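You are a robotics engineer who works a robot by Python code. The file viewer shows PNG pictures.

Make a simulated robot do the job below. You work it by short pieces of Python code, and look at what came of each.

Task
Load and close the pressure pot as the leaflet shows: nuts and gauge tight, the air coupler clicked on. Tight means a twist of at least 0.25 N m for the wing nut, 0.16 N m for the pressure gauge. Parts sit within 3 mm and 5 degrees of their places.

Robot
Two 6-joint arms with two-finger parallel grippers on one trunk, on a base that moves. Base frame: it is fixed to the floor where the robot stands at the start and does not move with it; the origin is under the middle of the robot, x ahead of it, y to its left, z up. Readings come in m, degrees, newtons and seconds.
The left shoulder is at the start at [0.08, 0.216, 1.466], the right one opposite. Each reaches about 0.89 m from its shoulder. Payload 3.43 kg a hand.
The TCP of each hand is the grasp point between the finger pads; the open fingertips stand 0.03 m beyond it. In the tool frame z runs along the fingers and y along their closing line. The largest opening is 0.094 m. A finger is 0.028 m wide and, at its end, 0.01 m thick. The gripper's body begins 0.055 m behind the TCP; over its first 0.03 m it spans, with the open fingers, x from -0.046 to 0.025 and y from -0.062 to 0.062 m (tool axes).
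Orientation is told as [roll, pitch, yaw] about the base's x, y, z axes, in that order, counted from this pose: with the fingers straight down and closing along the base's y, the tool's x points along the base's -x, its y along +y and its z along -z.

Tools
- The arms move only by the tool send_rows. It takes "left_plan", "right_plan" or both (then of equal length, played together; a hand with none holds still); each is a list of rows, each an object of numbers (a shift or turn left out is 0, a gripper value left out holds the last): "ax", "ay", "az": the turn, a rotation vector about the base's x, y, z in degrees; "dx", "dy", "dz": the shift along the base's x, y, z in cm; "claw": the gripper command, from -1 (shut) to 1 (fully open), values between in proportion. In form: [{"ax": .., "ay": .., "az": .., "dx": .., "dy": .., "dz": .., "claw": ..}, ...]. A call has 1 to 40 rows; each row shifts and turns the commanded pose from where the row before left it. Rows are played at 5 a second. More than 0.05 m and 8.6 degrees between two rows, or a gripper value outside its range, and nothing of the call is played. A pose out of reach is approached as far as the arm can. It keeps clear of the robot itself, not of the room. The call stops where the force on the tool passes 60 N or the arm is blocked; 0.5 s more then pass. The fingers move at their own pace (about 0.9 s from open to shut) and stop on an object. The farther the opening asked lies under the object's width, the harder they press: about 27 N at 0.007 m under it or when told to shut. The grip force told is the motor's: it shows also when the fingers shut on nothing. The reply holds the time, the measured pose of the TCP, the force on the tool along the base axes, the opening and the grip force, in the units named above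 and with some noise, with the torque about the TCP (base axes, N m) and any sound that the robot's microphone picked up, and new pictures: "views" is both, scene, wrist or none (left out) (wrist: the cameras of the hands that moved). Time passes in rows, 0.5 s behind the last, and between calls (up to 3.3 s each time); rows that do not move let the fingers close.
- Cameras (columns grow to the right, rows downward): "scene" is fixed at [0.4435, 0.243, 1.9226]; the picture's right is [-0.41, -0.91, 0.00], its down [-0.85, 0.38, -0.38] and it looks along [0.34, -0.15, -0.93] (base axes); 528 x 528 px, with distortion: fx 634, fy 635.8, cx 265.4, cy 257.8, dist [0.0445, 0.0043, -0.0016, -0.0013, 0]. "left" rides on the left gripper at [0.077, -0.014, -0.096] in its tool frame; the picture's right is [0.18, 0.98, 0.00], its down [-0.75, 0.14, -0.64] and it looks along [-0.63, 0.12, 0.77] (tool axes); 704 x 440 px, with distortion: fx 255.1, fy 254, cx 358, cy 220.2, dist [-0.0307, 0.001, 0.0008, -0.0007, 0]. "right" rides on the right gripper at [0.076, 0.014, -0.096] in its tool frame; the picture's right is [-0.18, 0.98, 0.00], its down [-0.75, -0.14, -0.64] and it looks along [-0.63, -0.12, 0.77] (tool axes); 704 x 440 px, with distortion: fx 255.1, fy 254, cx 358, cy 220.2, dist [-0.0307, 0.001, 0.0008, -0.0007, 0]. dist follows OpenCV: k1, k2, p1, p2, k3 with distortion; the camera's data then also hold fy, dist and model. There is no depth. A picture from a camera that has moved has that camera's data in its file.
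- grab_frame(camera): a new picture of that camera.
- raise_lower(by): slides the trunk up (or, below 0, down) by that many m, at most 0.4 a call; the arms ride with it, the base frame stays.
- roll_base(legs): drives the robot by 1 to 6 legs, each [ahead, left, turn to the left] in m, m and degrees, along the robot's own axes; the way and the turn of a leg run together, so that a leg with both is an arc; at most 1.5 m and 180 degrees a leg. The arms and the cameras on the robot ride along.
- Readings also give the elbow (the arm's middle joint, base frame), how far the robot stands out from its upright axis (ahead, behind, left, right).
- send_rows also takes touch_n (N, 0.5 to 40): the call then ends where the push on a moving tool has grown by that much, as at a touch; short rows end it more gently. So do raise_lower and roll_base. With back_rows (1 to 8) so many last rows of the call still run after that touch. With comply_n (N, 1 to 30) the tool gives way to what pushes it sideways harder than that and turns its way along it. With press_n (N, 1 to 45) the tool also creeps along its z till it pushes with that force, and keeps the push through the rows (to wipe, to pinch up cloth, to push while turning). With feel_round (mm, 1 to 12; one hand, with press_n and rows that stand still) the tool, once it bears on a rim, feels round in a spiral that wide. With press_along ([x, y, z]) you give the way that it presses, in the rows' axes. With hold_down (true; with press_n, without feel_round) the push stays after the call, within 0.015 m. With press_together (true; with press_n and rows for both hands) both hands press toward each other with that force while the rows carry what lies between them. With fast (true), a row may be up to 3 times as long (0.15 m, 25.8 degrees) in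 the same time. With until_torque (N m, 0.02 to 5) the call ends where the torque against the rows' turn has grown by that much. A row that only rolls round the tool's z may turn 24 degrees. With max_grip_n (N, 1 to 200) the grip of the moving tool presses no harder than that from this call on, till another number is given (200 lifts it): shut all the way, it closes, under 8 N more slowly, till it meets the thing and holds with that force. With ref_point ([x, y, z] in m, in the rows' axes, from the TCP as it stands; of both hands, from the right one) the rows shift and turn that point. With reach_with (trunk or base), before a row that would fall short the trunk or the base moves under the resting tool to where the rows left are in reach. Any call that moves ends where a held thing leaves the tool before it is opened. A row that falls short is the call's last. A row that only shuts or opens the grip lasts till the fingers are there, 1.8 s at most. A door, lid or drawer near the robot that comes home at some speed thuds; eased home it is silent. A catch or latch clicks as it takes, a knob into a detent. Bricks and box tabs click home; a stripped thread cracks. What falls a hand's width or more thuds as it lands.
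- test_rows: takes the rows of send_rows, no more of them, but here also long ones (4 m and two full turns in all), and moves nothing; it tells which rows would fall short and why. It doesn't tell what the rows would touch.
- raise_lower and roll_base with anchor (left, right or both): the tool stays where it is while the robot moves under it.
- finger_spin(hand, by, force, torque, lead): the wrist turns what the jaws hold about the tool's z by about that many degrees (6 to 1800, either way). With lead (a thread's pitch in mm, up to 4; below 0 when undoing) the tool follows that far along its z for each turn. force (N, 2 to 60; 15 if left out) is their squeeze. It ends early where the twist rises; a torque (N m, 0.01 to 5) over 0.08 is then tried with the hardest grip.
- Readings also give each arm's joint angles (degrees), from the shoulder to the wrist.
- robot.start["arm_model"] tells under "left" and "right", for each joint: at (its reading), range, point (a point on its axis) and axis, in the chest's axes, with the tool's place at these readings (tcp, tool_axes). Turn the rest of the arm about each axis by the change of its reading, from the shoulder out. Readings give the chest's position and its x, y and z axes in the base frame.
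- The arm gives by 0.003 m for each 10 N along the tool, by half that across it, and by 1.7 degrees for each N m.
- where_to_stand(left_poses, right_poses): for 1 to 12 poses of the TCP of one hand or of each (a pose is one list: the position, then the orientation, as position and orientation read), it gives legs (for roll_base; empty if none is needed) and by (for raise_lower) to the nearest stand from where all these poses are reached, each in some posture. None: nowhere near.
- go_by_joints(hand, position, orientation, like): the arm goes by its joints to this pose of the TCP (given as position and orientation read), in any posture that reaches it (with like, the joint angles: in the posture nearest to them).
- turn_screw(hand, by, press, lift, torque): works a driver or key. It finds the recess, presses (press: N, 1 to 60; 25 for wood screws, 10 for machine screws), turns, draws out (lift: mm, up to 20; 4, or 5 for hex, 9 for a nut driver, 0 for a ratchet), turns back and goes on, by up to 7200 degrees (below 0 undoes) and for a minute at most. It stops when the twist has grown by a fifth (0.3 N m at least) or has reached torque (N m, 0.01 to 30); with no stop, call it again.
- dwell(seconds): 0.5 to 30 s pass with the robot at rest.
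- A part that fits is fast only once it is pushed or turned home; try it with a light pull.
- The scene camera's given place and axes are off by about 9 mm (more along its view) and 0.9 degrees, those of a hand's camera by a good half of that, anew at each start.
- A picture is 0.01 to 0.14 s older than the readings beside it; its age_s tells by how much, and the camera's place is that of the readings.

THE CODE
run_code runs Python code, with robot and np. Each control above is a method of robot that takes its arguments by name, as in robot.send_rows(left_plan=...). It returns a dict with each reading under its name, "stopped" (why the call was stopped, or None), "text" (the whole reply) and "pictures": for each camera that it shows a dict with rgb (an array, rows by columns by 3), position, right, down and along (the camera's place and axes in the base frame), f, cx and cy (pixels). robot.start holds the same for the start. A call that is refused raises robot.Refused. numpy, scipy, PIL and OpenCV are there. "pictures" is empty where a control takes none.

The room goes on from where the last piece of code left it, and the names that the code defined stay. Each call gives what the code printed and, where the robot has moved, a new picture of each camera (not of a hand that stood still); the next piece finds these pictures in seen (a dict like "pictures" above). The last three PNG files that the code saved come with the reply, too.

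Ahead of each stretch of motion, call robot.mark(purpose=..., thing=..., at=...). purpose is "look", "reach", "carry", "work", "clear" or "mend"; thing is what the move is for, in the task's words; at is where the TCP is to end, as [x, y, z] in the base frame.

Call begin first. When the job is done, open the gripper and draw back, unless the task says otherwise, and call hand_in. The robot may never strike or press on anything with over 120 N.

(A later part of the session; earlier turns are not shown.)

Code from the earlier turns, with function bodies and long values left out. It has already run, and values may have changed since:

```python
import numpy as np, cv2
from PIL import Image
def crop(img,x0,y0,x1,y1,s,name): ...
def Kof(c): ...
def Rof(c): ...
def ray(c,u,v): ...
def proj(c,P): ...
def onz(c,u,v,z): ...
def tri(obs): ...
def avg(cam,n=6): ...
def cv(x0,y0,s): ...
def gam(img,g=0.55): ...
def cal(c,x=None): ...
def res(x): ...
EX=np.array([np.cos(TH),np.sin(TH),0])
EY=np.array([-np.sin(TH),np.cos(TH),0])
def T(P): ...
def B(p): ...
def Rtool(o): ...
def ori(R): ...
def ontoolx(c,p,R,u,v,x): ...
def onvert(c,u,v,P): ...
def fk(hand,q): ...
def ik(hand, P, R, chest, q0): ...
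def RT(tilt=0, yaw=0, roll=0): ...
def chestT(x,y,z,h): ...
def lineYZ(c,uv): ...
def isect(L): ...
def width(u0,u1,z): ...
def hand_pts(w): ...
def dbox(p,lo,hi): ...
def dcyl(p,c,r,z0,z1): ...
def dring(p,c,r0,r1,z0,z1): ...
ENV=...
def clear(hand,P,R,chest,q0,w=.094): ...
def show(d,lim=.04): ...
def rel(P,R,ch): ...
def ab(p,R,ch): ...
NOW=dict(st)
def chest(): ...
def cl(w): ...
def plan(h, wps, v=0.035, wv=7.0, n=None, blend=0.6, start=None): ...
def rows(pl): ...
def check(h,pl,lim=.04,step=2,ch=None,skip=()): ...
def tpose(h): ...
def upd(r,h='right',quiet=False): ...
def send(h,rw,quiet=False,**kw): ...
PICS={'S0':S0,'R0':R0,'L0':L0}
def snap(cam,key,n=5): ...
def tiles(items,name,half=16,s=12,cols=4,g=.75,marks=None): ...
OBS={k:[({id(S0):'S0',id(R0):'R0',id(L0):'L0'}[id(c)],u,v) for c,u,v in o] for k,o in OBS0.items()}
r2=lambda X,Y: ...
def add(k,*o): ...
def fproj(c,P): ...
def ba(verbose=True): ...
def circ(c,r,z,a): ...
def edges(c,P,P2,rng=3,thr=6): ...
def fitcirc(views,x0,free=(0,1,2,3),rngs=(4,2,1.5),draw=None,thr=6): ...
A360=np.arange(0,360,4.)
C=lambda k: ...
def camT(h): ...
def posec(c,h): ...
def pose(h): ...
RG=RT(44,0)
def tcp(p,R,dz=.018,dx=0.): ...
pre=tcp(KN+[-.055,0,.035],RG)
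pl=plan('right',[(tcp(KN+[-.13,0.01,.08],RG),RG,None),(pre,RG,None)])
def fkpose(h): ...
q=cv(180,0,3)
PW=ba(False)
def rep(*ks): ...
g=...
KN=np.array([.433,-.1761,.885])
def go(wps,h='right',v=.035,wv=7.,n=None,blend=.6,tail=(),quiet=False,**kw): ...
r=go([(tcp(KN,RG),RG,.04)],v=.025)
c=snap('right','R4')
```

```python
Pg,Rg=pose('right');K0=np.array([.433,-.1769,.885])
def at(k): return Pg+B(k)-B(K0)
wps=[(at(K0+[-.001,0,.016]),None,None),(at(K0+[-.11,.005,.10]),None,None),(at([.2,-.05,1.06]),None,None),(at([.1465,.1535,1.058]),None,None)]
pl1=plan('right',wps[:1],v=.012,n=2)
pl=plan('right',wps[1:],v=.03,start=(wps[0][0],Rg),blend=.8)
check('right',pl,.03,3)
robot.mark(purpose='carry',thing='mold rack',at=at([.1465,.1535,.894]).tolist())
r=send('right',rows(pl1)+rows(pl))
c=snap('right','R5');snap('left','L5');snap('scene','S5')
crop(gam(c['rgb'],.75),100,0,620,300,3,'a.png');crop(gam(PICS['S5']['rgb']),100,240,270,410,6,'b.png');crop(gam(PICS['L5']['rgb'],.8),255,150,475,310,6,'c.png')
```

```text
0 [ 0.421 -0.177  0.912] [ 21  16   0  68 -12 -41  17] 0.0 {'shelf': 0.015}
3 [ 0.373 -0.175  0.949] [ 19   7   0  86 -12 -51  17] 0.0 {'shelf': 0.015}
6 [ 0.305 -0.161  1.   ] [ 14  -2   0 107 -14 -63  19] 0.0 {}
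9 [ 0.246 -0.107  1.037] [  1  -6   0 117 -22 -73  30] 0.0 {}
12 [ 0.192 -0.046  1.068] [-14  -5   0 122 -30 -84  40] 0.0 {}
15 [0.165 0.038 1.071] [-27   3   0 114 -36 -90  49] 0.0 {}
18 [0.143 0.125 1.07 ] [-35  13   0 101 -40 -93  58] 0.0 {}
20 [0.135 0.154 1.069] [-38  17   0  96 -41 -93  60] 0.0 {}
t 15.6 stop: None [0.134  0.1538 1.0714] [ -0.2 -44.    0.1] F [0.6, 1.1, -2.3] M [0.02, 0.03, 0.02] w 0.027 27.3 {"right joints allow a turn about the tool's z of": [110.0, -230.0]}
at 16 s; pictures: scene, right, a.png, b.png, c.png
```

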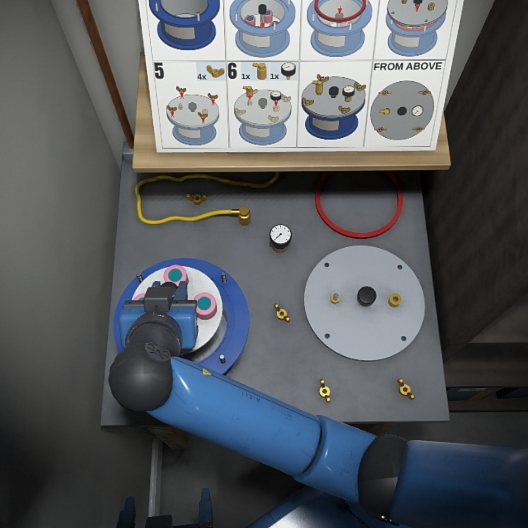

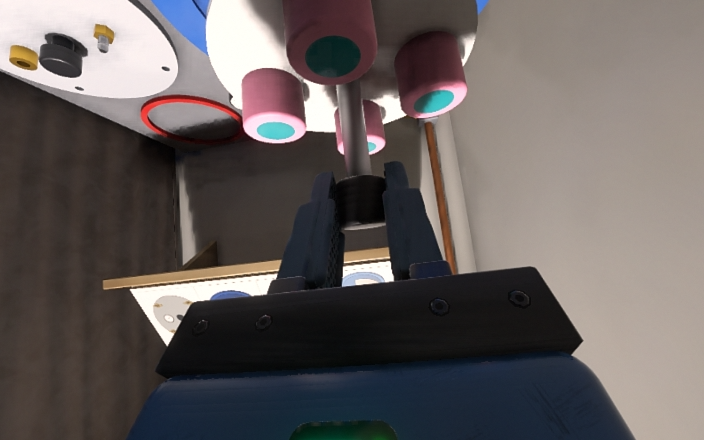

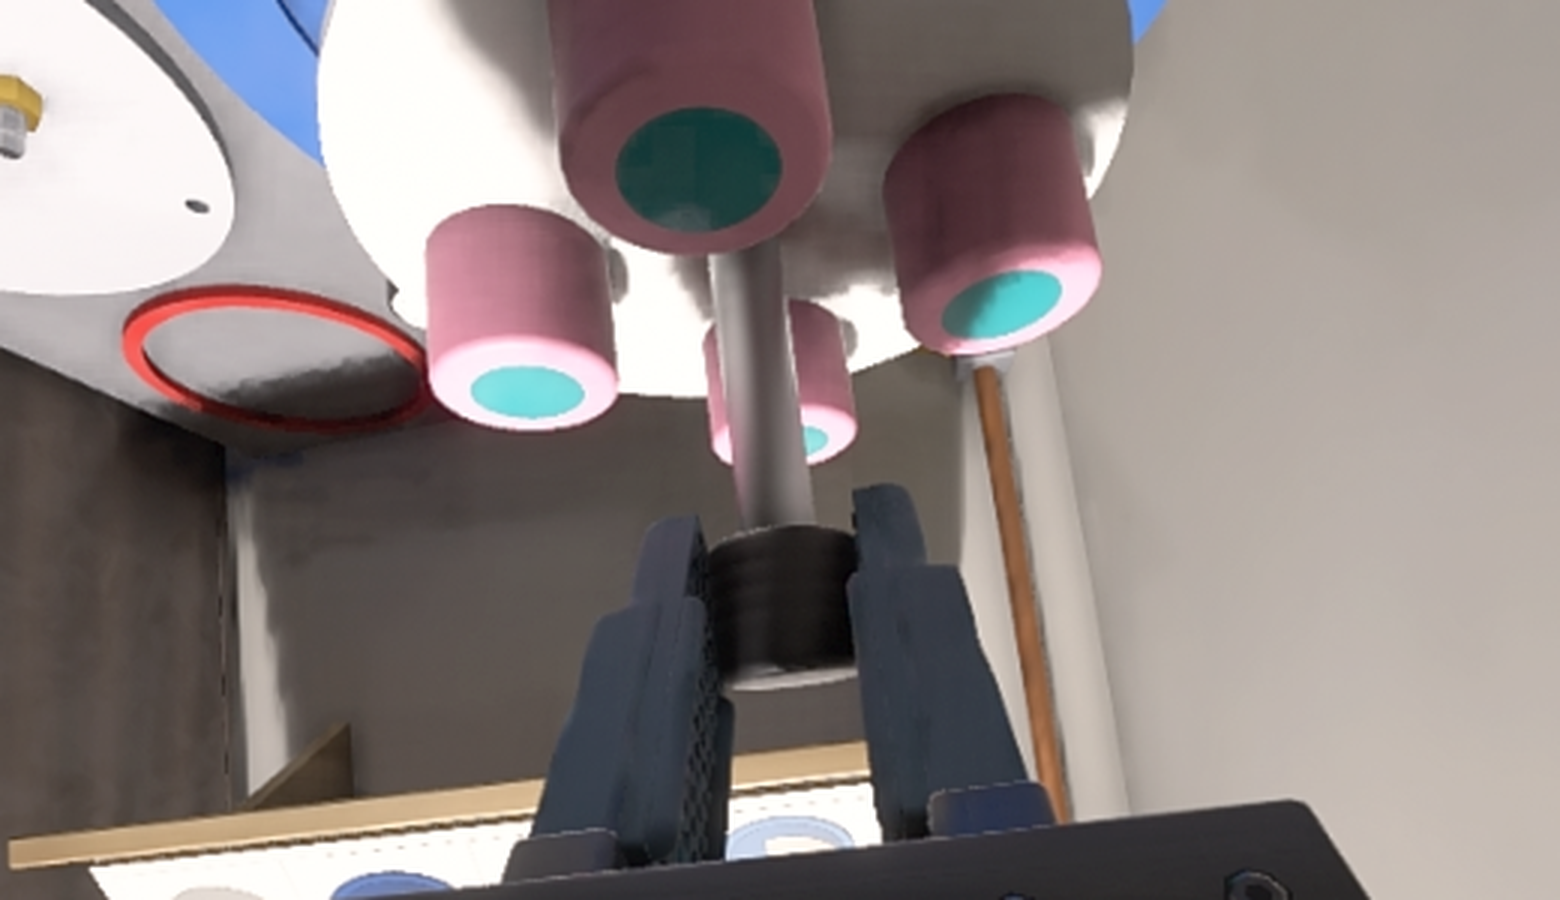

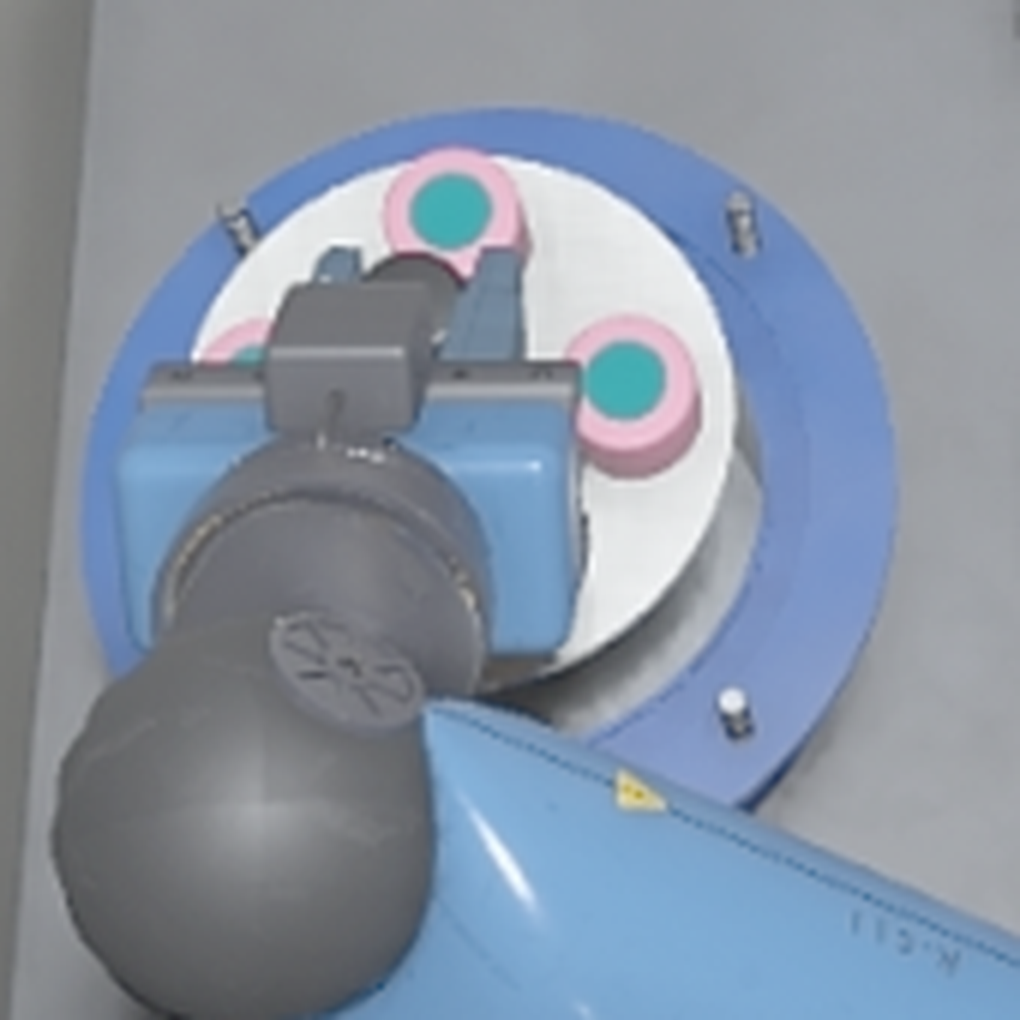

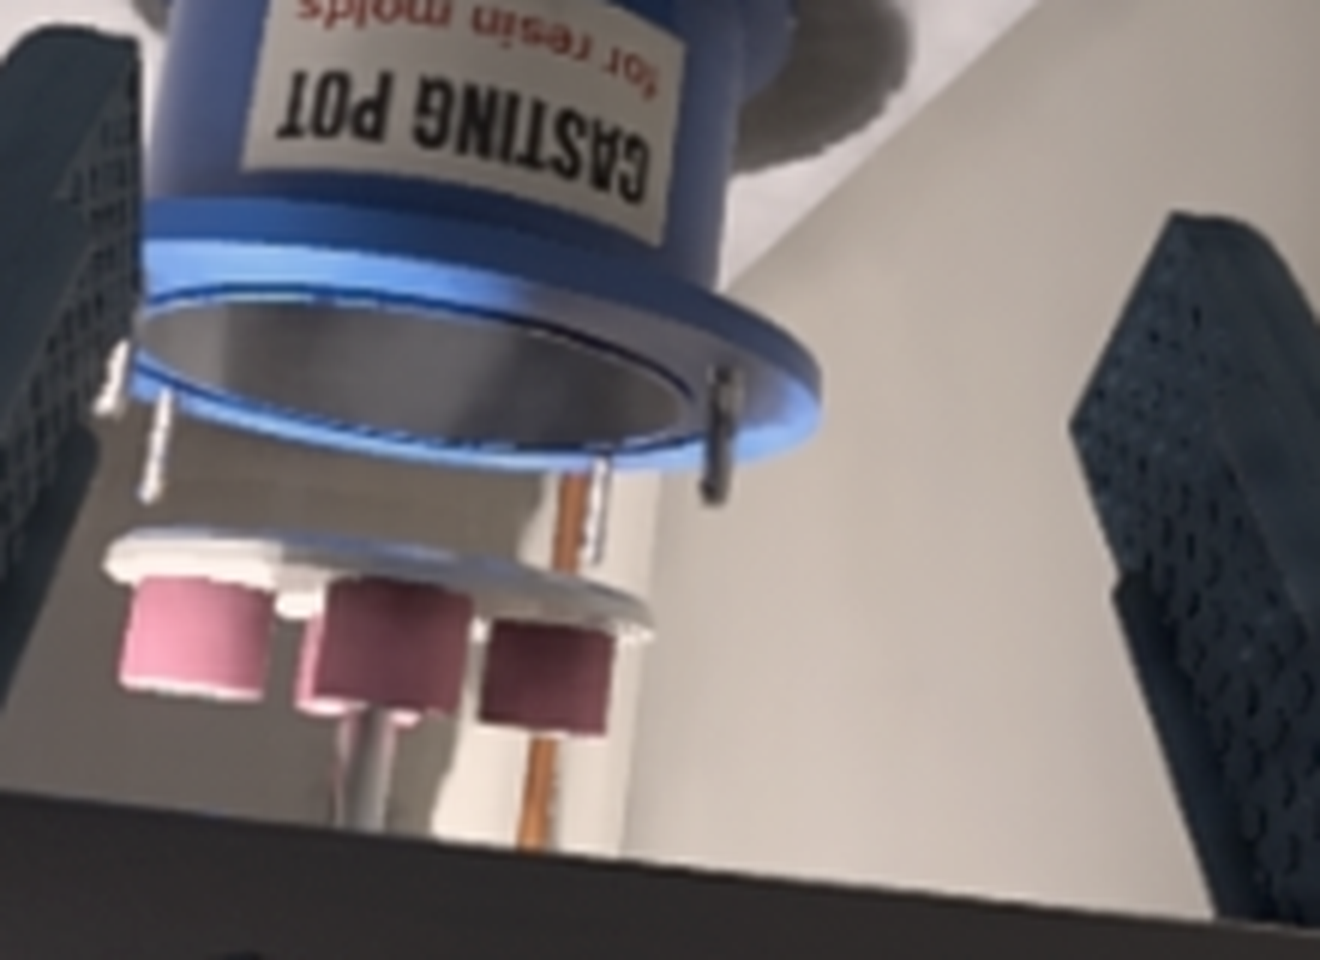

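```python
q=cv(100,0,3);add('hBL',('R5',q(197,206)));add('hBR',('R5',(79,88)));add('shFRb',('R5',q(8,840)));add('shFRt',('R5',q(10,869)))
PW=ba(False);rep('hBL','hBR','studFR','studBL','studFL','studBR','shFRb')
print('flange');fl=fitcirc([(C('S0'),A360),(C('L3'),np.arange(100,215,3.))],[.146,.153,.112,.917])
for z in(.974,.977):
    print('rack');fitcirc([(C('S5'),np.r_[-150:-10:3.,25:70:3.])],[.146,.154,.07,z],free=(0,1,2))
print('rack both');fitcirc([(C('S5'),np.r_[-150:-10:3.,25:70:3.]),(C('R5'),np.r_[75:115:2.,235:290:2.,-25:-12:2.])],[.146,.154,.07,.976])
print('floor');fitcirc([(C('S0'),np.arange(-50,100,3.))],[fl[0],fl[1],.074,.805],free=(2,3),thr=3)
print('inner');fitcirc([(C('S0'),A360)],[.146,.153,.075,fl[3]-.003],free=(0,1,2))
```

```text
scene [ -2.2  -6.  -10. ] [-0.08  0.11 -0.97]
right [-2.5 -2.5 -2. ] [ 0.18  0.02 -0.35]
left [-2.1 -5.  -0.8] [ 0.11 -0.12  0.07]
{'s1': [0.0255, 0.0391, -0.0638], 's2': [0.0258, 0.0214, -0.064], 'rt': [0.0249, 0.0468, -0.0553], 'rb': [0.0253, 0.0462, -0.0742], 'tf': [0.0147, 0.0477, 0.0298], 'tb': [-0.0128, 0.0478, 0.03]}
hBL [ 0.2883 -0.1051  0.8072] S0[ 0.2 -0.1] R0[ 0.1 -0. ] L2[-0.1 -0.1] R5[ 0.2 -0.2]
hBR [ 0.2825 -0.2439  0.8071] S0[ 0.1 -0. ] R0[ 0.3 -0. ] L0[-0.4  0.2] L2[-0. -0.] R5[ 0.1 -0.2]
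studFR [0.0772 0.0836 0.951 ] L2[ 0.2 -0. ] S0[0.2 0. ]
studBL [0.2152 0.2239 0.951 ] L2[ 0.  -0.3] S0[-0. -0.]
studFL [0.0769 0.2234 0.9509] L2[-0.1  0.1] S0[-0.1  0. ]
studBR [0.2166 0.0841 0.9509] S0[ 0.  -0.1] R0[0.1 0.1] L2[-0.1 -0. ]
shFRb [ 0.3332 -0.2659  1.0839] S0[-0.5  0.1] R2[-1.  -0.2] R1[-0.2  0.4] L2[0.7 0.1] R5[0. 0.]
flange
[0.1461 0.1536 0.1121 0.9196] n 129 med 0.1
rack
[0.1492 0.1562 0.073  0.974 ] n 62 med 0.1
rack
[0.1483 0.1558 0.0728 0.977 ] n 62 med 0.09
rack both
[0.151  0.157  0.0734 0.9684] n 71 med 0.09
floor
[0.1461 0.1536 0.0746 0.8099] n 50 med 0.09
inner
[0.1472 0.154  0.0755 0.9166] n 89 med 0.09
at 16 s; pictures: none, as the robot has not moved
```

```python
sb=cv(100,240,6);lq=cv(255,150,6);q=cv(100,0,3)
add('mR5',('S5',sb(625,380)),('R5',q(528,392)),('L5',lq(191,689)));add('mF5',('R5',q(699,171)),('L5',lq(388,707)));add('mL5',('R5',q(1001,304)),('L5',lq(541,732)))
PW=ba(False);rep('mR5','mF5','mL5','studFR','studBL','studFL','studBR','moldR','moldL','moldF')
print('flange');fl=fitcirc([(C('S0'),A360),(C('L3'),np.arange(100,215,3.))],[.146,.153,.112,.917])
print('rack R5');k=fitcirc([(C('R5'),np.r_[68:108:2.,245:295:2.,-22:-12:2.])],[.147,.155,.0729,.974],free=(0,1,3))
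print('rack S5');fitcirc([(C('S5'),np.r_[-150:-10:3.,25:70:3.])],k,free=(0,1,2))
def overlay(key,circs,name,box,s=4,g=.75):
    c=C(key);x0,y0,x1,y1=box;im=cv2.resize(gam(c['rgb'],g)[y0:y1,x0:x1],None,fx=s,fy=s,interpolation=cv2.INTER_CUBIC)
    for x in circs:
        for u,v in fproj(c,circ(x,x[2],x[3],np.arange(0,360,6. if x[2]>.03 else 20.))): cv2.circle(im,(int(round((u-x0+.5)*s-.5)),int(round((v-y0+.5)*s-.5))),1,(0,255,0),-1)
    Image.fromarray(im).save(name)
overlay('R5',[k,fl],'a.png',(150,0,520,200));overlay('L5',[k,fl],'b.png',(255,150,475,310),6)
```

```text
scene [-1.  -4.9 -9.4] [-0.04  0.06 -1.01]
right [-2.2 -2.6 -2.1] [ 0.17 -0.01 -0.36]
left [-2.5 -5.1 -0.9] [ 0.11 -0.1   0.06]
{'s1': [0.0244, 0.0399, -0.0632], 's2': [0.0246, 0.0218, -0.0633], 'rt': [0.0239, 0.0477, -0.0546], 'rb': [0.0242, 0.0471, -0.0738], 'tf': [0.0144, 0.0479, 0.0302], 'tb': [-0.0132, 0.0481, 0.0306]}
mR5 [0.1454 0.1084 1.0089] S5[0.2 0.8] R5[0.2 0. ] L5[-0.6 -0.1]
mF5 [0.0988 0.1539 1.0087] R5[ 0.1 -0. ] L5[-1.4  0. ]
mL5 [0.1436 0.1994 1.0095] R5[ 0.1 -0. ] L5[-1.  -0.1]
studFR [0.0767 0.0833 0.951 ] L2[ 0.1 -0.1] S0[ 0.1 -0. ]
studBL [0.2146 0.2235 0.9511] L2[ 0.  -0.3] S0[-0. -0.]
studFL [0.0763 0.2229 0.951 ] L2[-0.1  0.1] S0[-0.1  0. ]
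studBR [0.2162 0.0838 0.951 ] S0[ 0.  -0.1] R0[0.1 0. ] L2[-0.1 -0. ]
moldR [ 0.4328 -0.2214  0.8343] S0[0.1 0. ] L0[-0.1  0.6] L2[0.9 0.1] R3[-0.1 -0.1]
moldL [ 0.4327 -0.1292  0.8344] S0[-0.6  0.1] L2[0.2 0.1] R3[-0.2 -0. ]
moldF [ 0.3867 -0.1755  0.8343] S0[-0.2  0.2] L0[0.4 0.8] L2[-0.2 -0.1] R3[-0.1  0.1]
flange
[0.1456 0.1532 0.112  0.9198] n 129 med 0.1
rack R5
[0.1493 0.1535 0.0729 0.9794] n 37 med 0.1
rack S5
[0.147  0.1551 0.0726 0.9794] n 62 med 0.1
at 16 s; pictures: a.png, b.png
```

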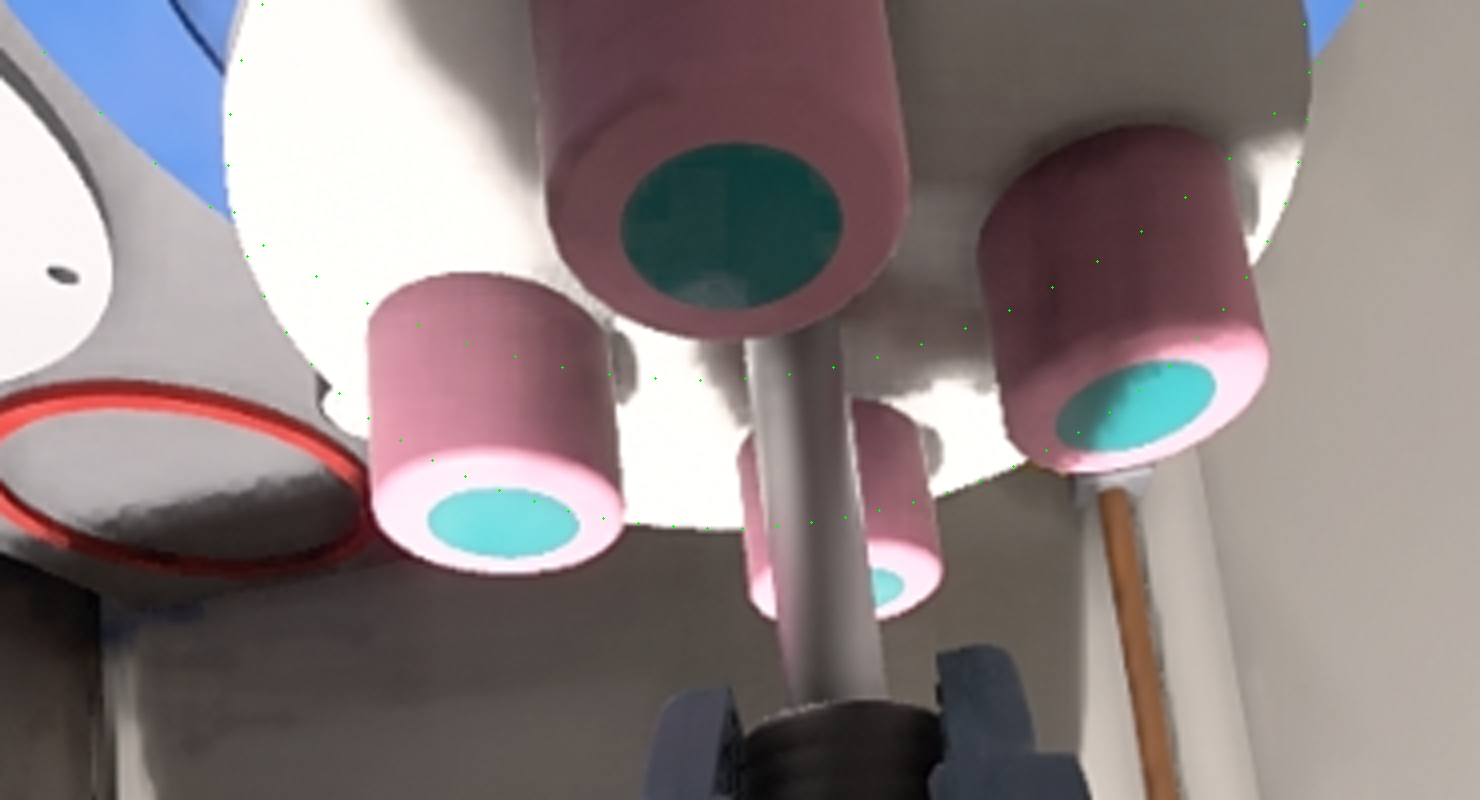

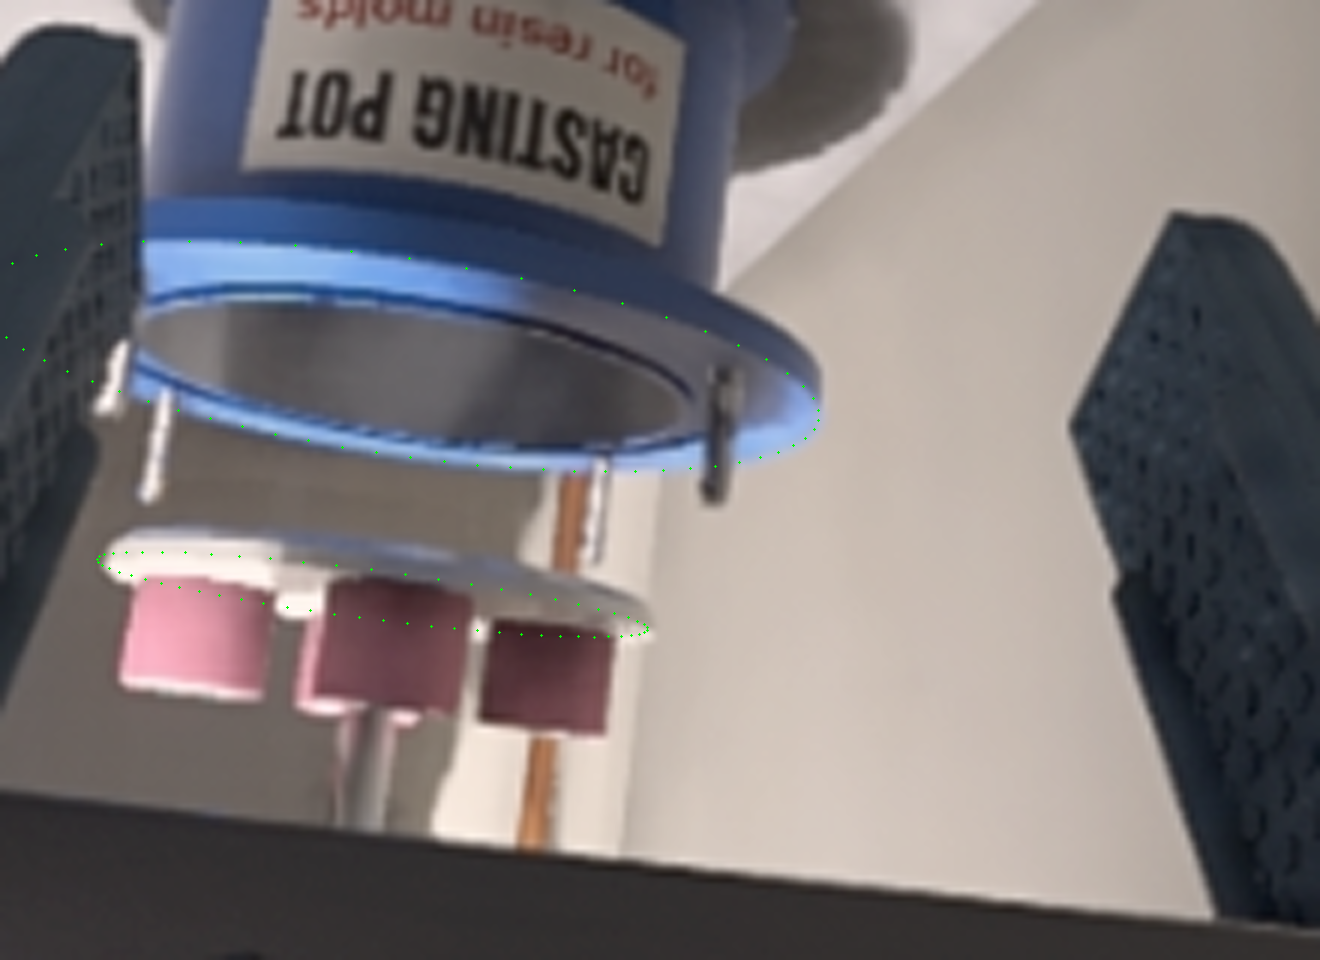

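```python
def sh(dx=0,dy=0,dz=0): return dx*EX+dy*EY+np.array([0,0,dz])
P,R=pose('right');P1=P+sh(-.0012,-.0014,-.043)
go([(P1,None,None)],v=.02)
r=go([(P1+sh(dz=-.128),None,None)],v=.005,n=26,touch_n=5)
print(r['text'][:300])
c=snap('right','R6');snap('left','L6');snap('scene','S6')
crop(gam(c['rgb'],.75),100,0,620,300,3,'a.png');crop(gam(PICS['L6']['rgb'],.8),255,130,475,310,6,'c.png')
```

```text
t 17.1 stop: None [0.1334 0.1532 1.0271] [ -0.  -43.9  -0.2] F [-0.3, 0.8, -2.4] M [0.02, -0.01, 0.0] w 0.027 27.2 {"right joints allow a turn about the tool's z of": [100.0, -230.0]}
t 22.9 stop: stopped in row 26 (right hand): the force on the tool changed by as much as was asked; the commanded pose now lies on the row's line, as far along as the tool got [0.1338 0.1521 0.907 ] [ -0.1 -44.   -0. ] F [-0.4, 0.1, -2.6] M [0.06, -0.01, -0.02] w 0.027 27.5 {"right joints allow a turn about the tool's z of": [90.0, -250.0], 'stopped in row 26 (right hand)': "the force on the tool changed by as much as was asked; the commanded pose now lies on the row's line, as far along as the tool got"}
t: 22.9
left_position: [0.4984, 0.3598, 0.9884]
left_orientation: [0.0, -38.0, -17.5]
left_ft_force: [-0.1, 0.3, 0.1]
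left_wrist_torque: [-0.01, 0.0, 0.0]
left_grip_width: 0.0942
left_finger_force: 0.0
left_joint angles: [-13.6, -38.6, 0.0, 134.0, 9.4, -58.5, -15.5]
left_elbow: [0.0581, 0.4211, 1.15
at 23 s; pictures: scene, right, a.png, c.png
```

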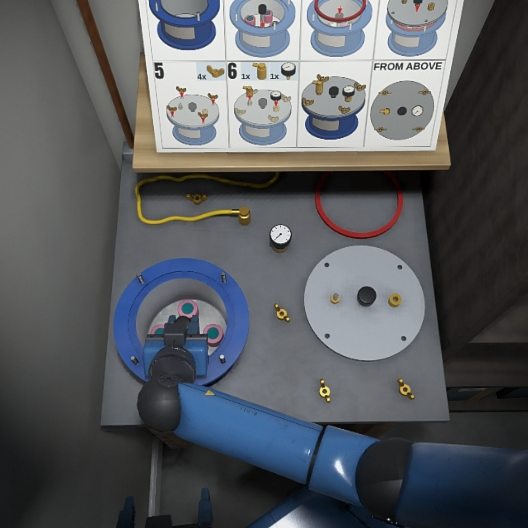

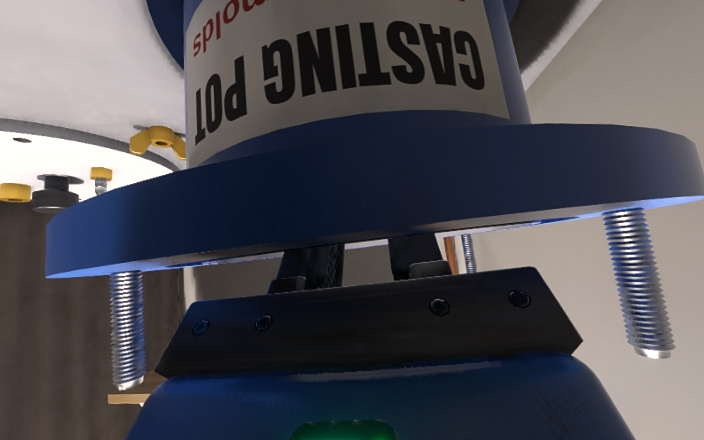

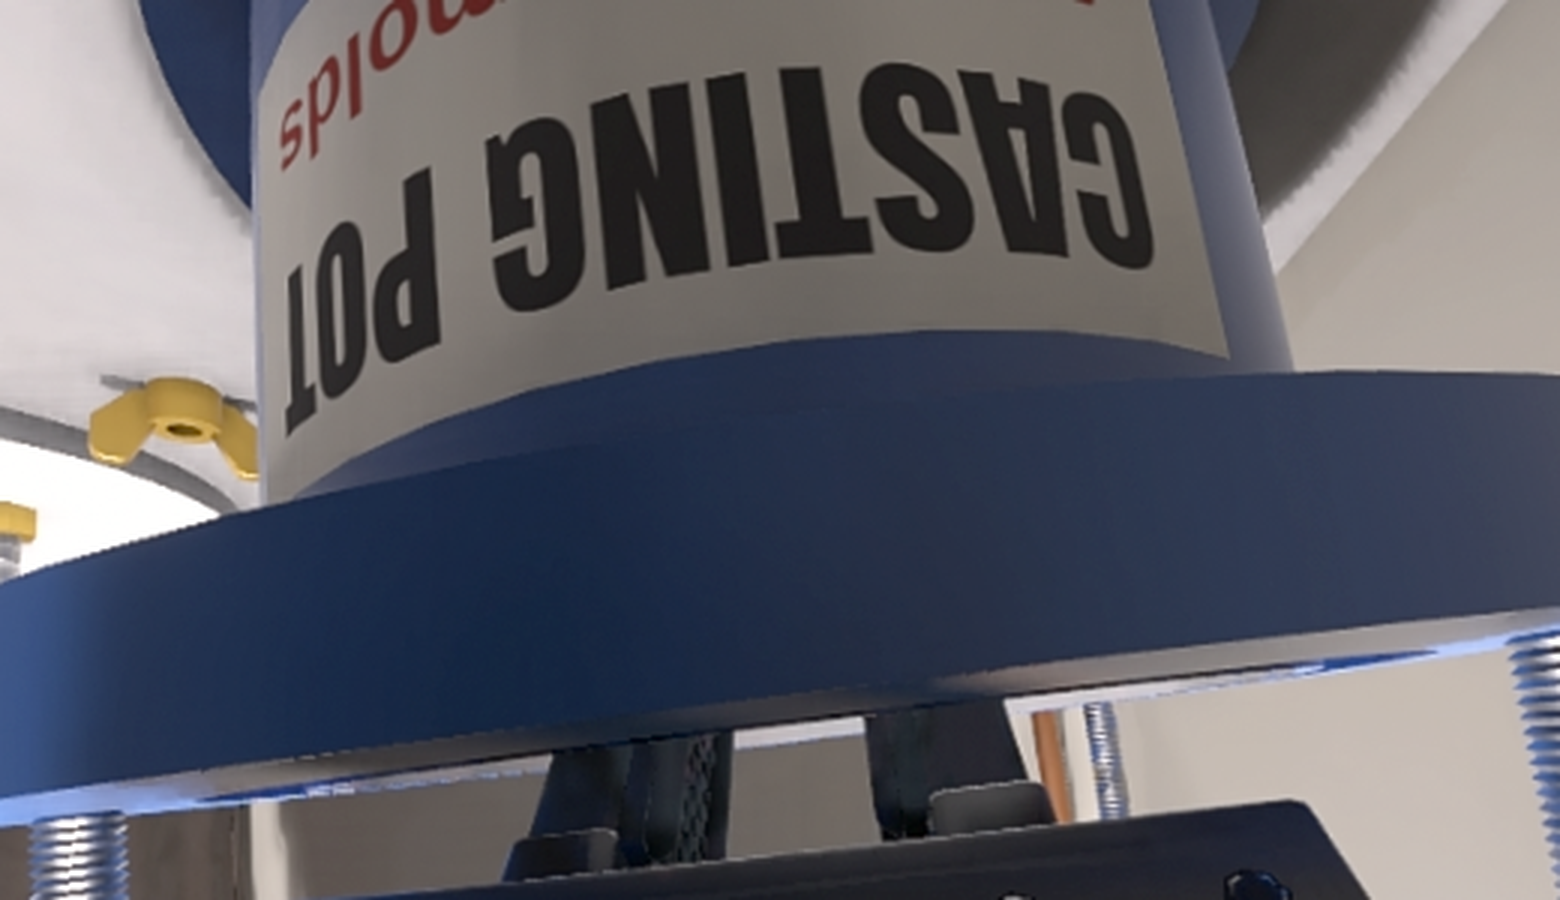

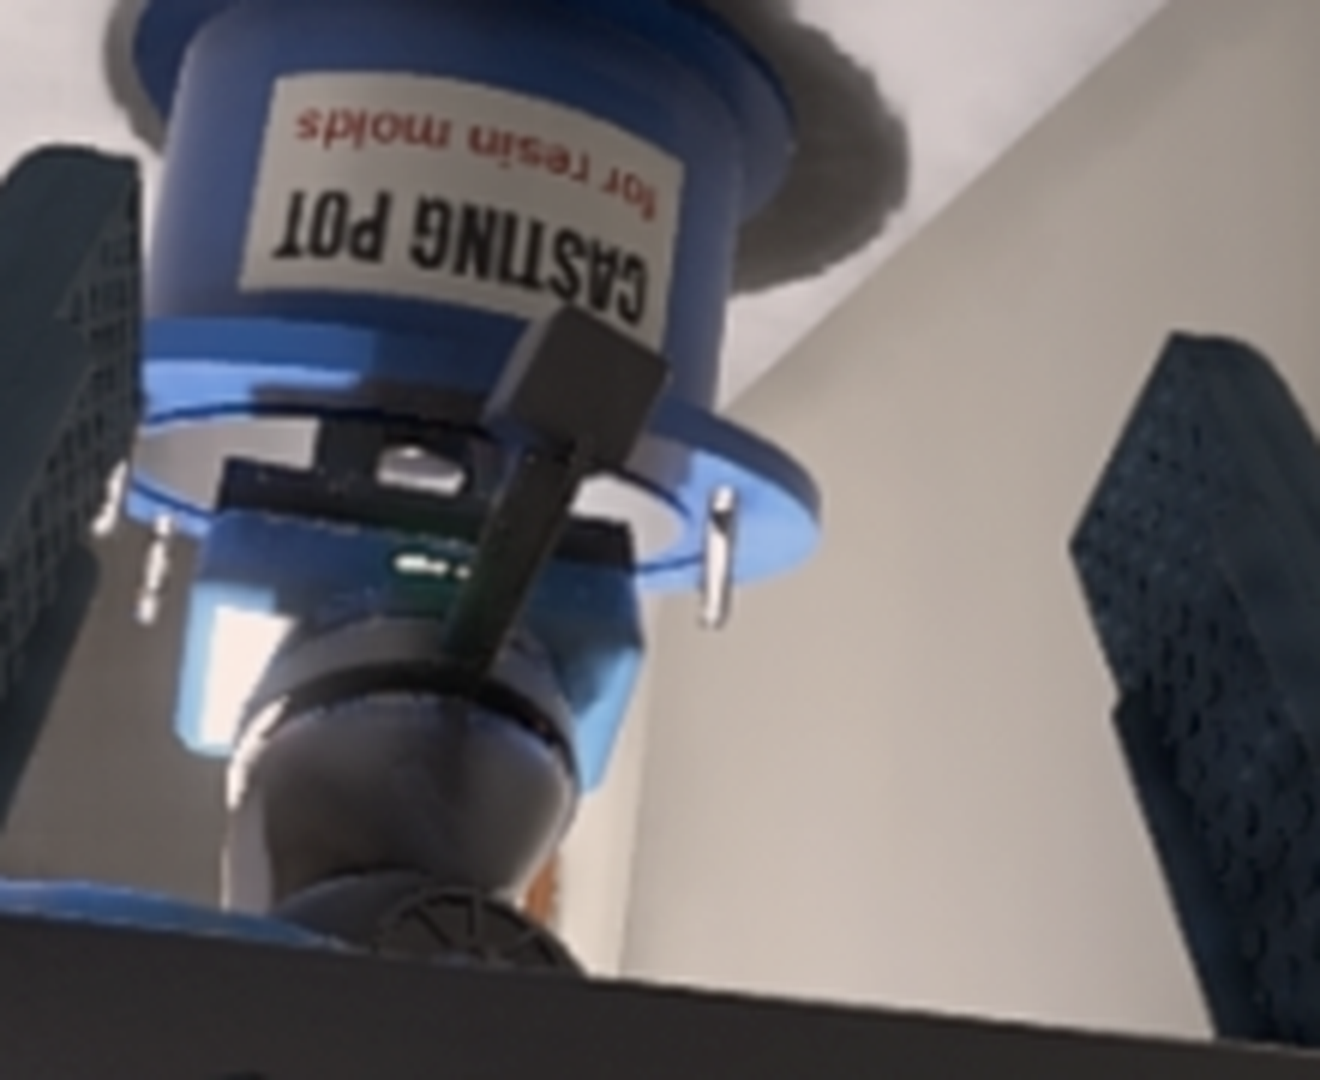

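```python
c=PICS['R6'];tiles([(c,128,385),(c,652,353),(c,160,143),(c,126,272),(c,622,211),(c,466,238)],'a.png',half=26,s=9,cols=3)
def hand_pts(w):
    P=[]
    for sy in(-1,1):
        for z in np.linspace(-.05,.025,6):
            for x in(-.009,.009): P.append([x,sy*(w/2+(.005 if z>0 else .009)),z,.0055 if z>0 else .007])
        for x in(-.02,.02):
            for z in(-.06,-.072): P.append([x,sy*.042,z,.007]);P.append([x,sy*.015,z,.007])
        for x in(-.02,.02):
            for z in(-.088,-.11): P.append([x,sy*.037,z,.012])
    P+=[[-.034,0,-.085,.016],[-.036,0,-.105,.016],[0,0,-.135,.034],[0,0,-.165,.033],[0,0,-.205,.035],[.085,.016,-.106,.026],[.055,.01,-.125,.015]]
    return np.array(P)
def clear(hand,P,R,chest,q0,w=.094):
    q,e,j=ik(hand,P,R,chest,q0);H=hand_pts(w).copy()
    if hand=='left':H[:,1]*=-1
    pts=[np.c_[H[:,:3]@R.T+P,H[:,3]]]
    for a,b,r,r2 in((j[1],j[3],.055,.055),(j[3],j[4],.05,.042),(j[4],j[5],.04,.035)): pts.append(np.c_[np.linspace(a,b,12),np.linspace(r,r2,12)])
    pts=np.vstack(pts);p=T(pts[:,:3])
    return q,e,{k:float((f(p)-pts[:,3]).min()) for k,f in ENV.items()},j
print('gasket');g=fitcirc([(C('S6'),np.r_[70:110:3.,250:290:3.]),(C('R3'),np.r_[60:130:3.,230:300:3.]),(C('R4'),np.r_[60:110:3.,250:310:3.])],[.433,-.176,.088,.804],rngs=(3,2,1.5))
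fitcirc([(C('S6'),np.r_[100:260:3.])],[g[0],g[1],.078,g[3]],free=(2,),rngs=(2,1.5))
fitcirc([(C('R5'),np.r_[120:190:3.])],[g[0],g[1],g[2],.796],free=(3,),rngs=(2,1.5))
fitcirc([(C('L3'),np.r_[140:200:3.])],[g[0],g[1],g[2],.796],free=(3,),rngs=(2,1.5))
overlay('R4',[g,[g[0],g[1],.078,g[3]],[g[0],g[1],.078,.796]],'b.png',(150,0,530,160))
for th in(24,28,32):
    RK=RT(th,22);a=np.radians(112);gp=np.array([g[0]+.083*np.cos(a),g[1]+.083*np.sin(a),.7975])-.005*np.array([np.cos(a-np.pi/2),np.sin(a-np.pi/2),0])
    for p in(gp,gp+[.146-g[0],.1535-g[1],.121]):
        q,e,d,j=clear('right',tcp(p,RK,.03,.014),RK,chest(),NOW['right_joint angles'],.024);print(th,q.round(),round(e,1),show(d))
```

```text
gasket
[ 0.4345 -0.1752  0.0885  0.8044] n 92 med 0.29
[ 0.4345 -0.1752  0.0792  0.8044] n 54 med 0.2
[ 0.4345 -0.1752  0.0885  0.7981] n 24 med 0.11
[ 0.4345 -0.1752  0.0885  0.7992] n 18 med 0.57
24 [ 17.  32.   0.  34.   4. -43.  -9.] 0.0 {'table': 0.004, 'shelf': 0.027, 'gauge': 0.038}
24 [-35.  24.   0.  71. -17. -78.  46.] 0.0 {'pot': 0.004, 'studs': 0.017}
28 [ 17.  29.   0.  39.   5. -40. -10.] 0.0 {'table': 0.004, 'shelf': 0.039, 'lid': 0.035, 'gauge': 0.038}
28 [-36.  22.   0.  73. -20. -76.  48.] 0.0 {'pot': 0.004, 'studs': 0.015}
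32 [ 17.  26.   0.  43.   6. -37. -11.] 0.0 {'table': 0.004, 'lid': 0.025, 'gauge': 0.039}
32 [-37.  20.   0.  74. -24. -73.  50.] 0.0 {'pot': 0.004, 'studs': 0.013}
at 23 s; pictures: a.png, b.png
```

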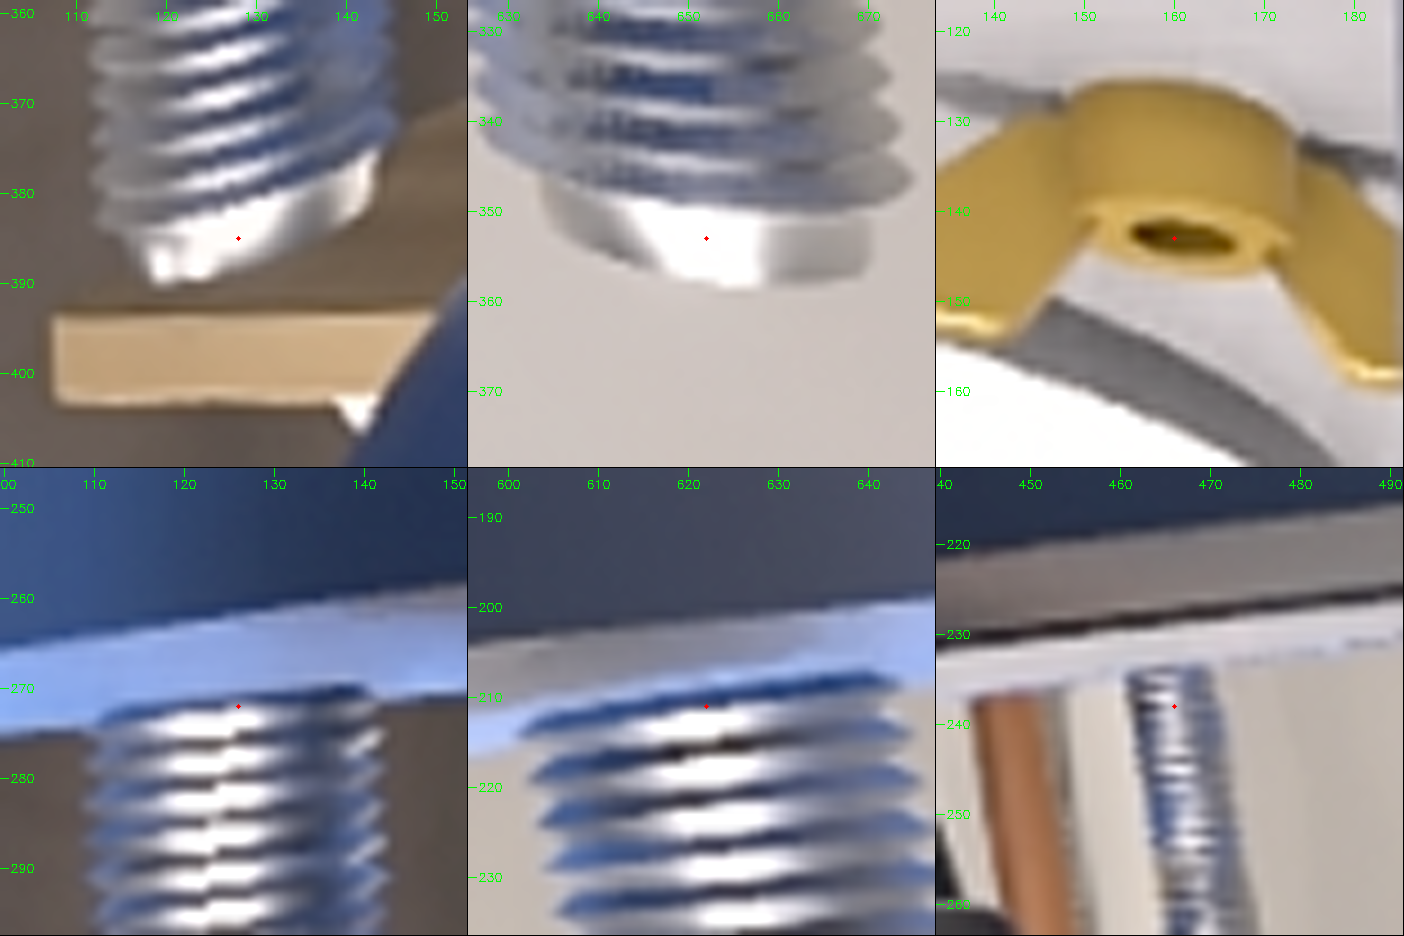

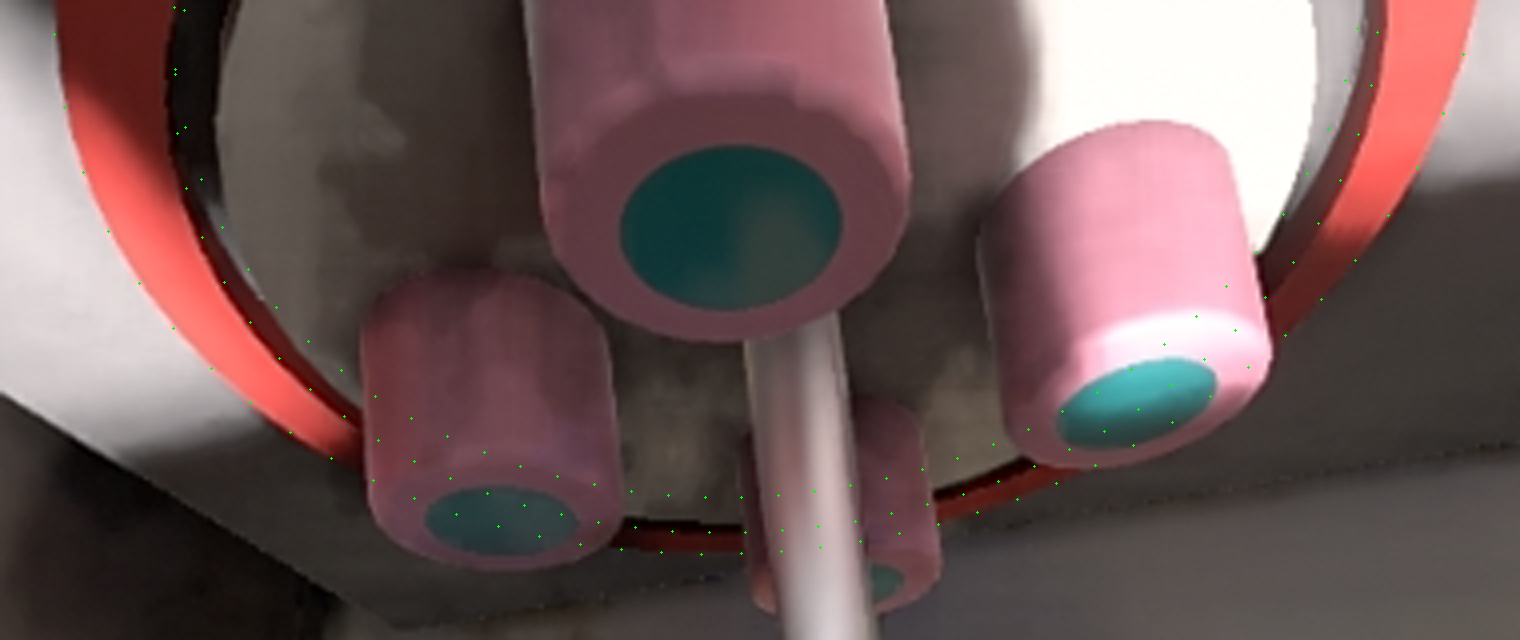

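```python
add('studFR',('R6',(128.8,383.3)));add('studFL',('R6',(652,352)));add('studFLb',('R6',(622.3,211.3)));add('nutC',('R6',(161,143)));add('shFRb',('R6',(107.3,393.5)));add('shFRt',('R6',(107.6,403)))
robot.mark(purpose='clear',thing='mold rack',at=B([.11,.152,1.0]).tolist())
send('right',[dict(dz=-.09),dict(claw=cl(.043))])
RK=RT(24,22);a=np.radians(112);GP=np.array([g[0]+.0838*np.cos(a),g[1]+.0838*np.sin(a),.7985])-.005*np.array([np.cos(a-np.pi/2),np.sin(a-np.pi/2),0])
PK=tcp(GP,RK,.03,.014)
pl=plan('right',[(B([.112,.152,1.005]),RT(42,0),None),(B([.16,.03,1.01]),RT(36,8),None),(B([.31,-.10,.93]),RT(27,19),.03),(PK+sh(-.015,-.004,.024),RK,.03)],blend=.7)
check('right',pl,.03,2)
print(robot.test_rows(right_plan=rows(pl))['text'])
rw=rows(pl)
```

```text
t 23.9 stop: None [0.1346 0.1518 0.9067] [ -0.1 -44.   -0. ] F [0.4, 0.6, -0.7] M [0.02, 0.01, 0.01] w 0.0432 0.0 {"right joints allow a turn about the tool's z of": [90.0, -250.0]}
0 [0.135 0.152 0.907] [-38  15   0  68 -43 -72  80] 0.0 {'pot': 0.01, 'studs': 0.016}
2 [0.127 0.152 0.94 ] [-38  14   0  77 -42 -77  75] 0.0 {'studs': 0.024}
4 [0.118 0.142 0.997] [-38  12   0  90 -39 -87  67] 0.0 {}
6 [0.138 0.086 1.008] [-31   5   0 103 -32 -86  55] 0.0 {}
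8 [0.168 0.026 1.004] [-20  -1   0 110 -24 -82  41] 0.0 {}
10 [ 0.215 -0.017  0.981] [ -8  -1   0 106 -15 -77  27] 0.0 {}
12 [ 0.263 -0.059  0.955] [  4   3   0  99  -7 -73  13] 0.0 {}
14 [ 0.311 -0.095  0.926] [ 12   8   0  88   0 -69   1] 0.0 {}
16 [ 0.36  -0.102  0.88 ] [ 16  18   0  67   2 -60  -5] 0.0 {'shelf': 0.02}
18 [ 0.384 -0.103  0.856] [ 17  25   0  52   3 -53  -8] 0.0 {'table': 0.029, 'shelf': 0.011}
every row is in reach
at 24 s; pictures: scene, right
```

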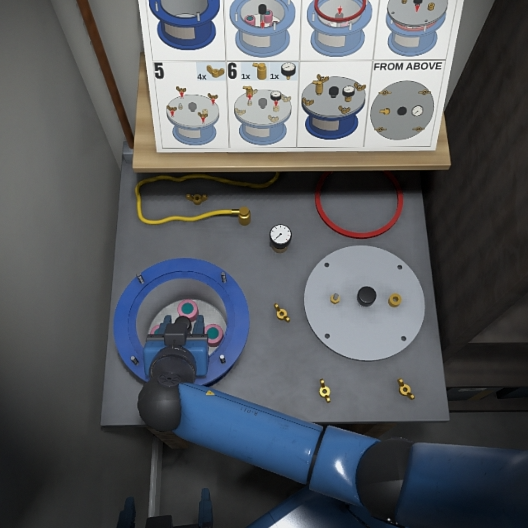

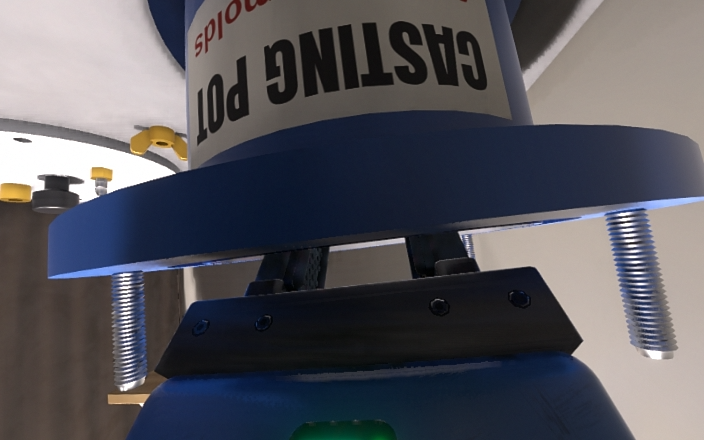

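```python
RK=RT(27,22);PK=tcp(GP,RK,.03,.014)
pl=plan('right',[(B([.112,.152,1.005]),RT(42,0),None),(B([.16,.03,1.01]),RT(36,8),None),(B([.30,-.10,.925]),RT(29,19),.03),(PK+sh(-.019,-.006,.02),RK,.03)],blend=.7)
check('right',pl,.03,3)
robot.mark(purpose='reach',thing='gasket',at=PK.tolist())
send('right',rows(pl))
c=snap('right','R7');snap('scene','S7');snap('left','L7')
PW=ba(False);rep('studFR','studFL','studBL','studBR','studFLb','nutC','cFR')
print('gasket');g=fitcirc([(C('S0'),np.r_[70:110:3.,250:290:3.]),(C('R3'),np.r_[60:130:3.,230:300:3.]),(C('R7'),np.r_[-90:-20:3.,40:110:3.])],g,rngs=(3,2,1.5))
gi=fitcirc([(C('R7'),np.r_[130:220:3.])],[g[0],g[1],.079,g[3]],free=(2,),rngs=(3,1.5))
gb=fitcirc([(C('R7'),np.r_[135:190:2.])],[g[0],g[1],g[2],.798],free=(3,),rngs=(3,1.5))
overlay('R7',[g,gi,gb],'a.png',(0,0,704,300),2)
crop(gam(PICS['S7']['rgb']),100,240,270,410,6,'b.png')
```

```text
0 [0.135 0.152 0.907] [-38  15   0  68 -43 -72  80] 0.0 {'pot': 0.01, 'studs': 0.016}
3 [0.12  0.151 0.973] [-39  13   0  84 -40 -83  71] 0.0 {}
6 [0.138 0.086 1.008] [-31   5   0 103 -33 -86  55] 0.0 {}
9 [0.188 0.004 0.993] [-14  -1   0 109 -20 -79  35] 0.0 {}
12 [ 0.257 -0.06   0.951] [  3   1   0 100  -7 -71  14] 0.0 {}
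15 [ 0.328 -0.102  0.898] [ 14  10   0  80   1 -62  -3] 0.0 {}
18 [ 0.378 -0.106  0.852] [ 17  22   0  55   4 -50  -9] 0.0 {'table': 0.025, 'shelf': 0.027}
t 28.0 stop: None [ 0.3791 -0.1057  0.8501] [ -0.3 -27.1  22.2] F [0.5, -0.2, 0.3] M [0.02, 0.0, 0.0] w 0.03 0.0 {"right joints allow a turn about the tool's z of": [180.0, -160.0]}
scene [-0.6 -4.2 -9. ] [-0.    0.05 -1.01]
right [-2.  -2.8 -2.4] [ 0.08 -0.02 -0.39]
left [-2.7 -5.2 -1.1] [ 0.05 -0.09  0.07]
{'s1': [0.0238, 0.0405, -0.0629], 's2': [0.024, 0.0222, -0.0631], 'rt': [0.0234, 0.0483, -0.0543], 'rb': [0.0236, 0.0478, -0.0737], 'tf': [0.0143, 0.0481, 0.0305], 'tb': [-0.0135, 0.0483, 0.0309]}
studFR [0.0769 0.0831 0.9515] L2[0.1 0.1] S0[ 0.1 -0.2] R6[-0.  0.]
studFL [0.0762 0.2214 0.9518] L2[-1.1  0.3] S0[0.6 0. ] R6[ 0.1 -0.1]
studBL [0.2143 0.2233 0.9517] L2[-0.  -0.3] S0[-0.1 -0. ]
studBR [0.2158 0.0837 0.9515] S0[-0.  -0.1] R0[0.1 0.1] L2[-0.2  0. ]
studFLb [0.076  0.2214 0.9187] L2[0.3 0.5] S0[0.2 0.1] R6[-0. -0.]
nutC [ 0.1908 -0.0173  0.8096] S0[ 0.2 -0.5] L2[0.4 0.2] R6[-0.1 -0.2]
cFR [-0.0013 -0.3078  0.7969] S0[0.4 0.4] R0[0.1 0.2]
gasket
[ 0.4345 -0.1754  0.0885  0.8048] n 103 med 0.2
[ 0.4345 -0.1754  0.0779  0.8048] n 27 med 0.18
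[ 0.4345 -0.1754  0.0885  0.7985] n 10 med 0.15
at 28 s; pictures: scene, right, a.png, b.png
```

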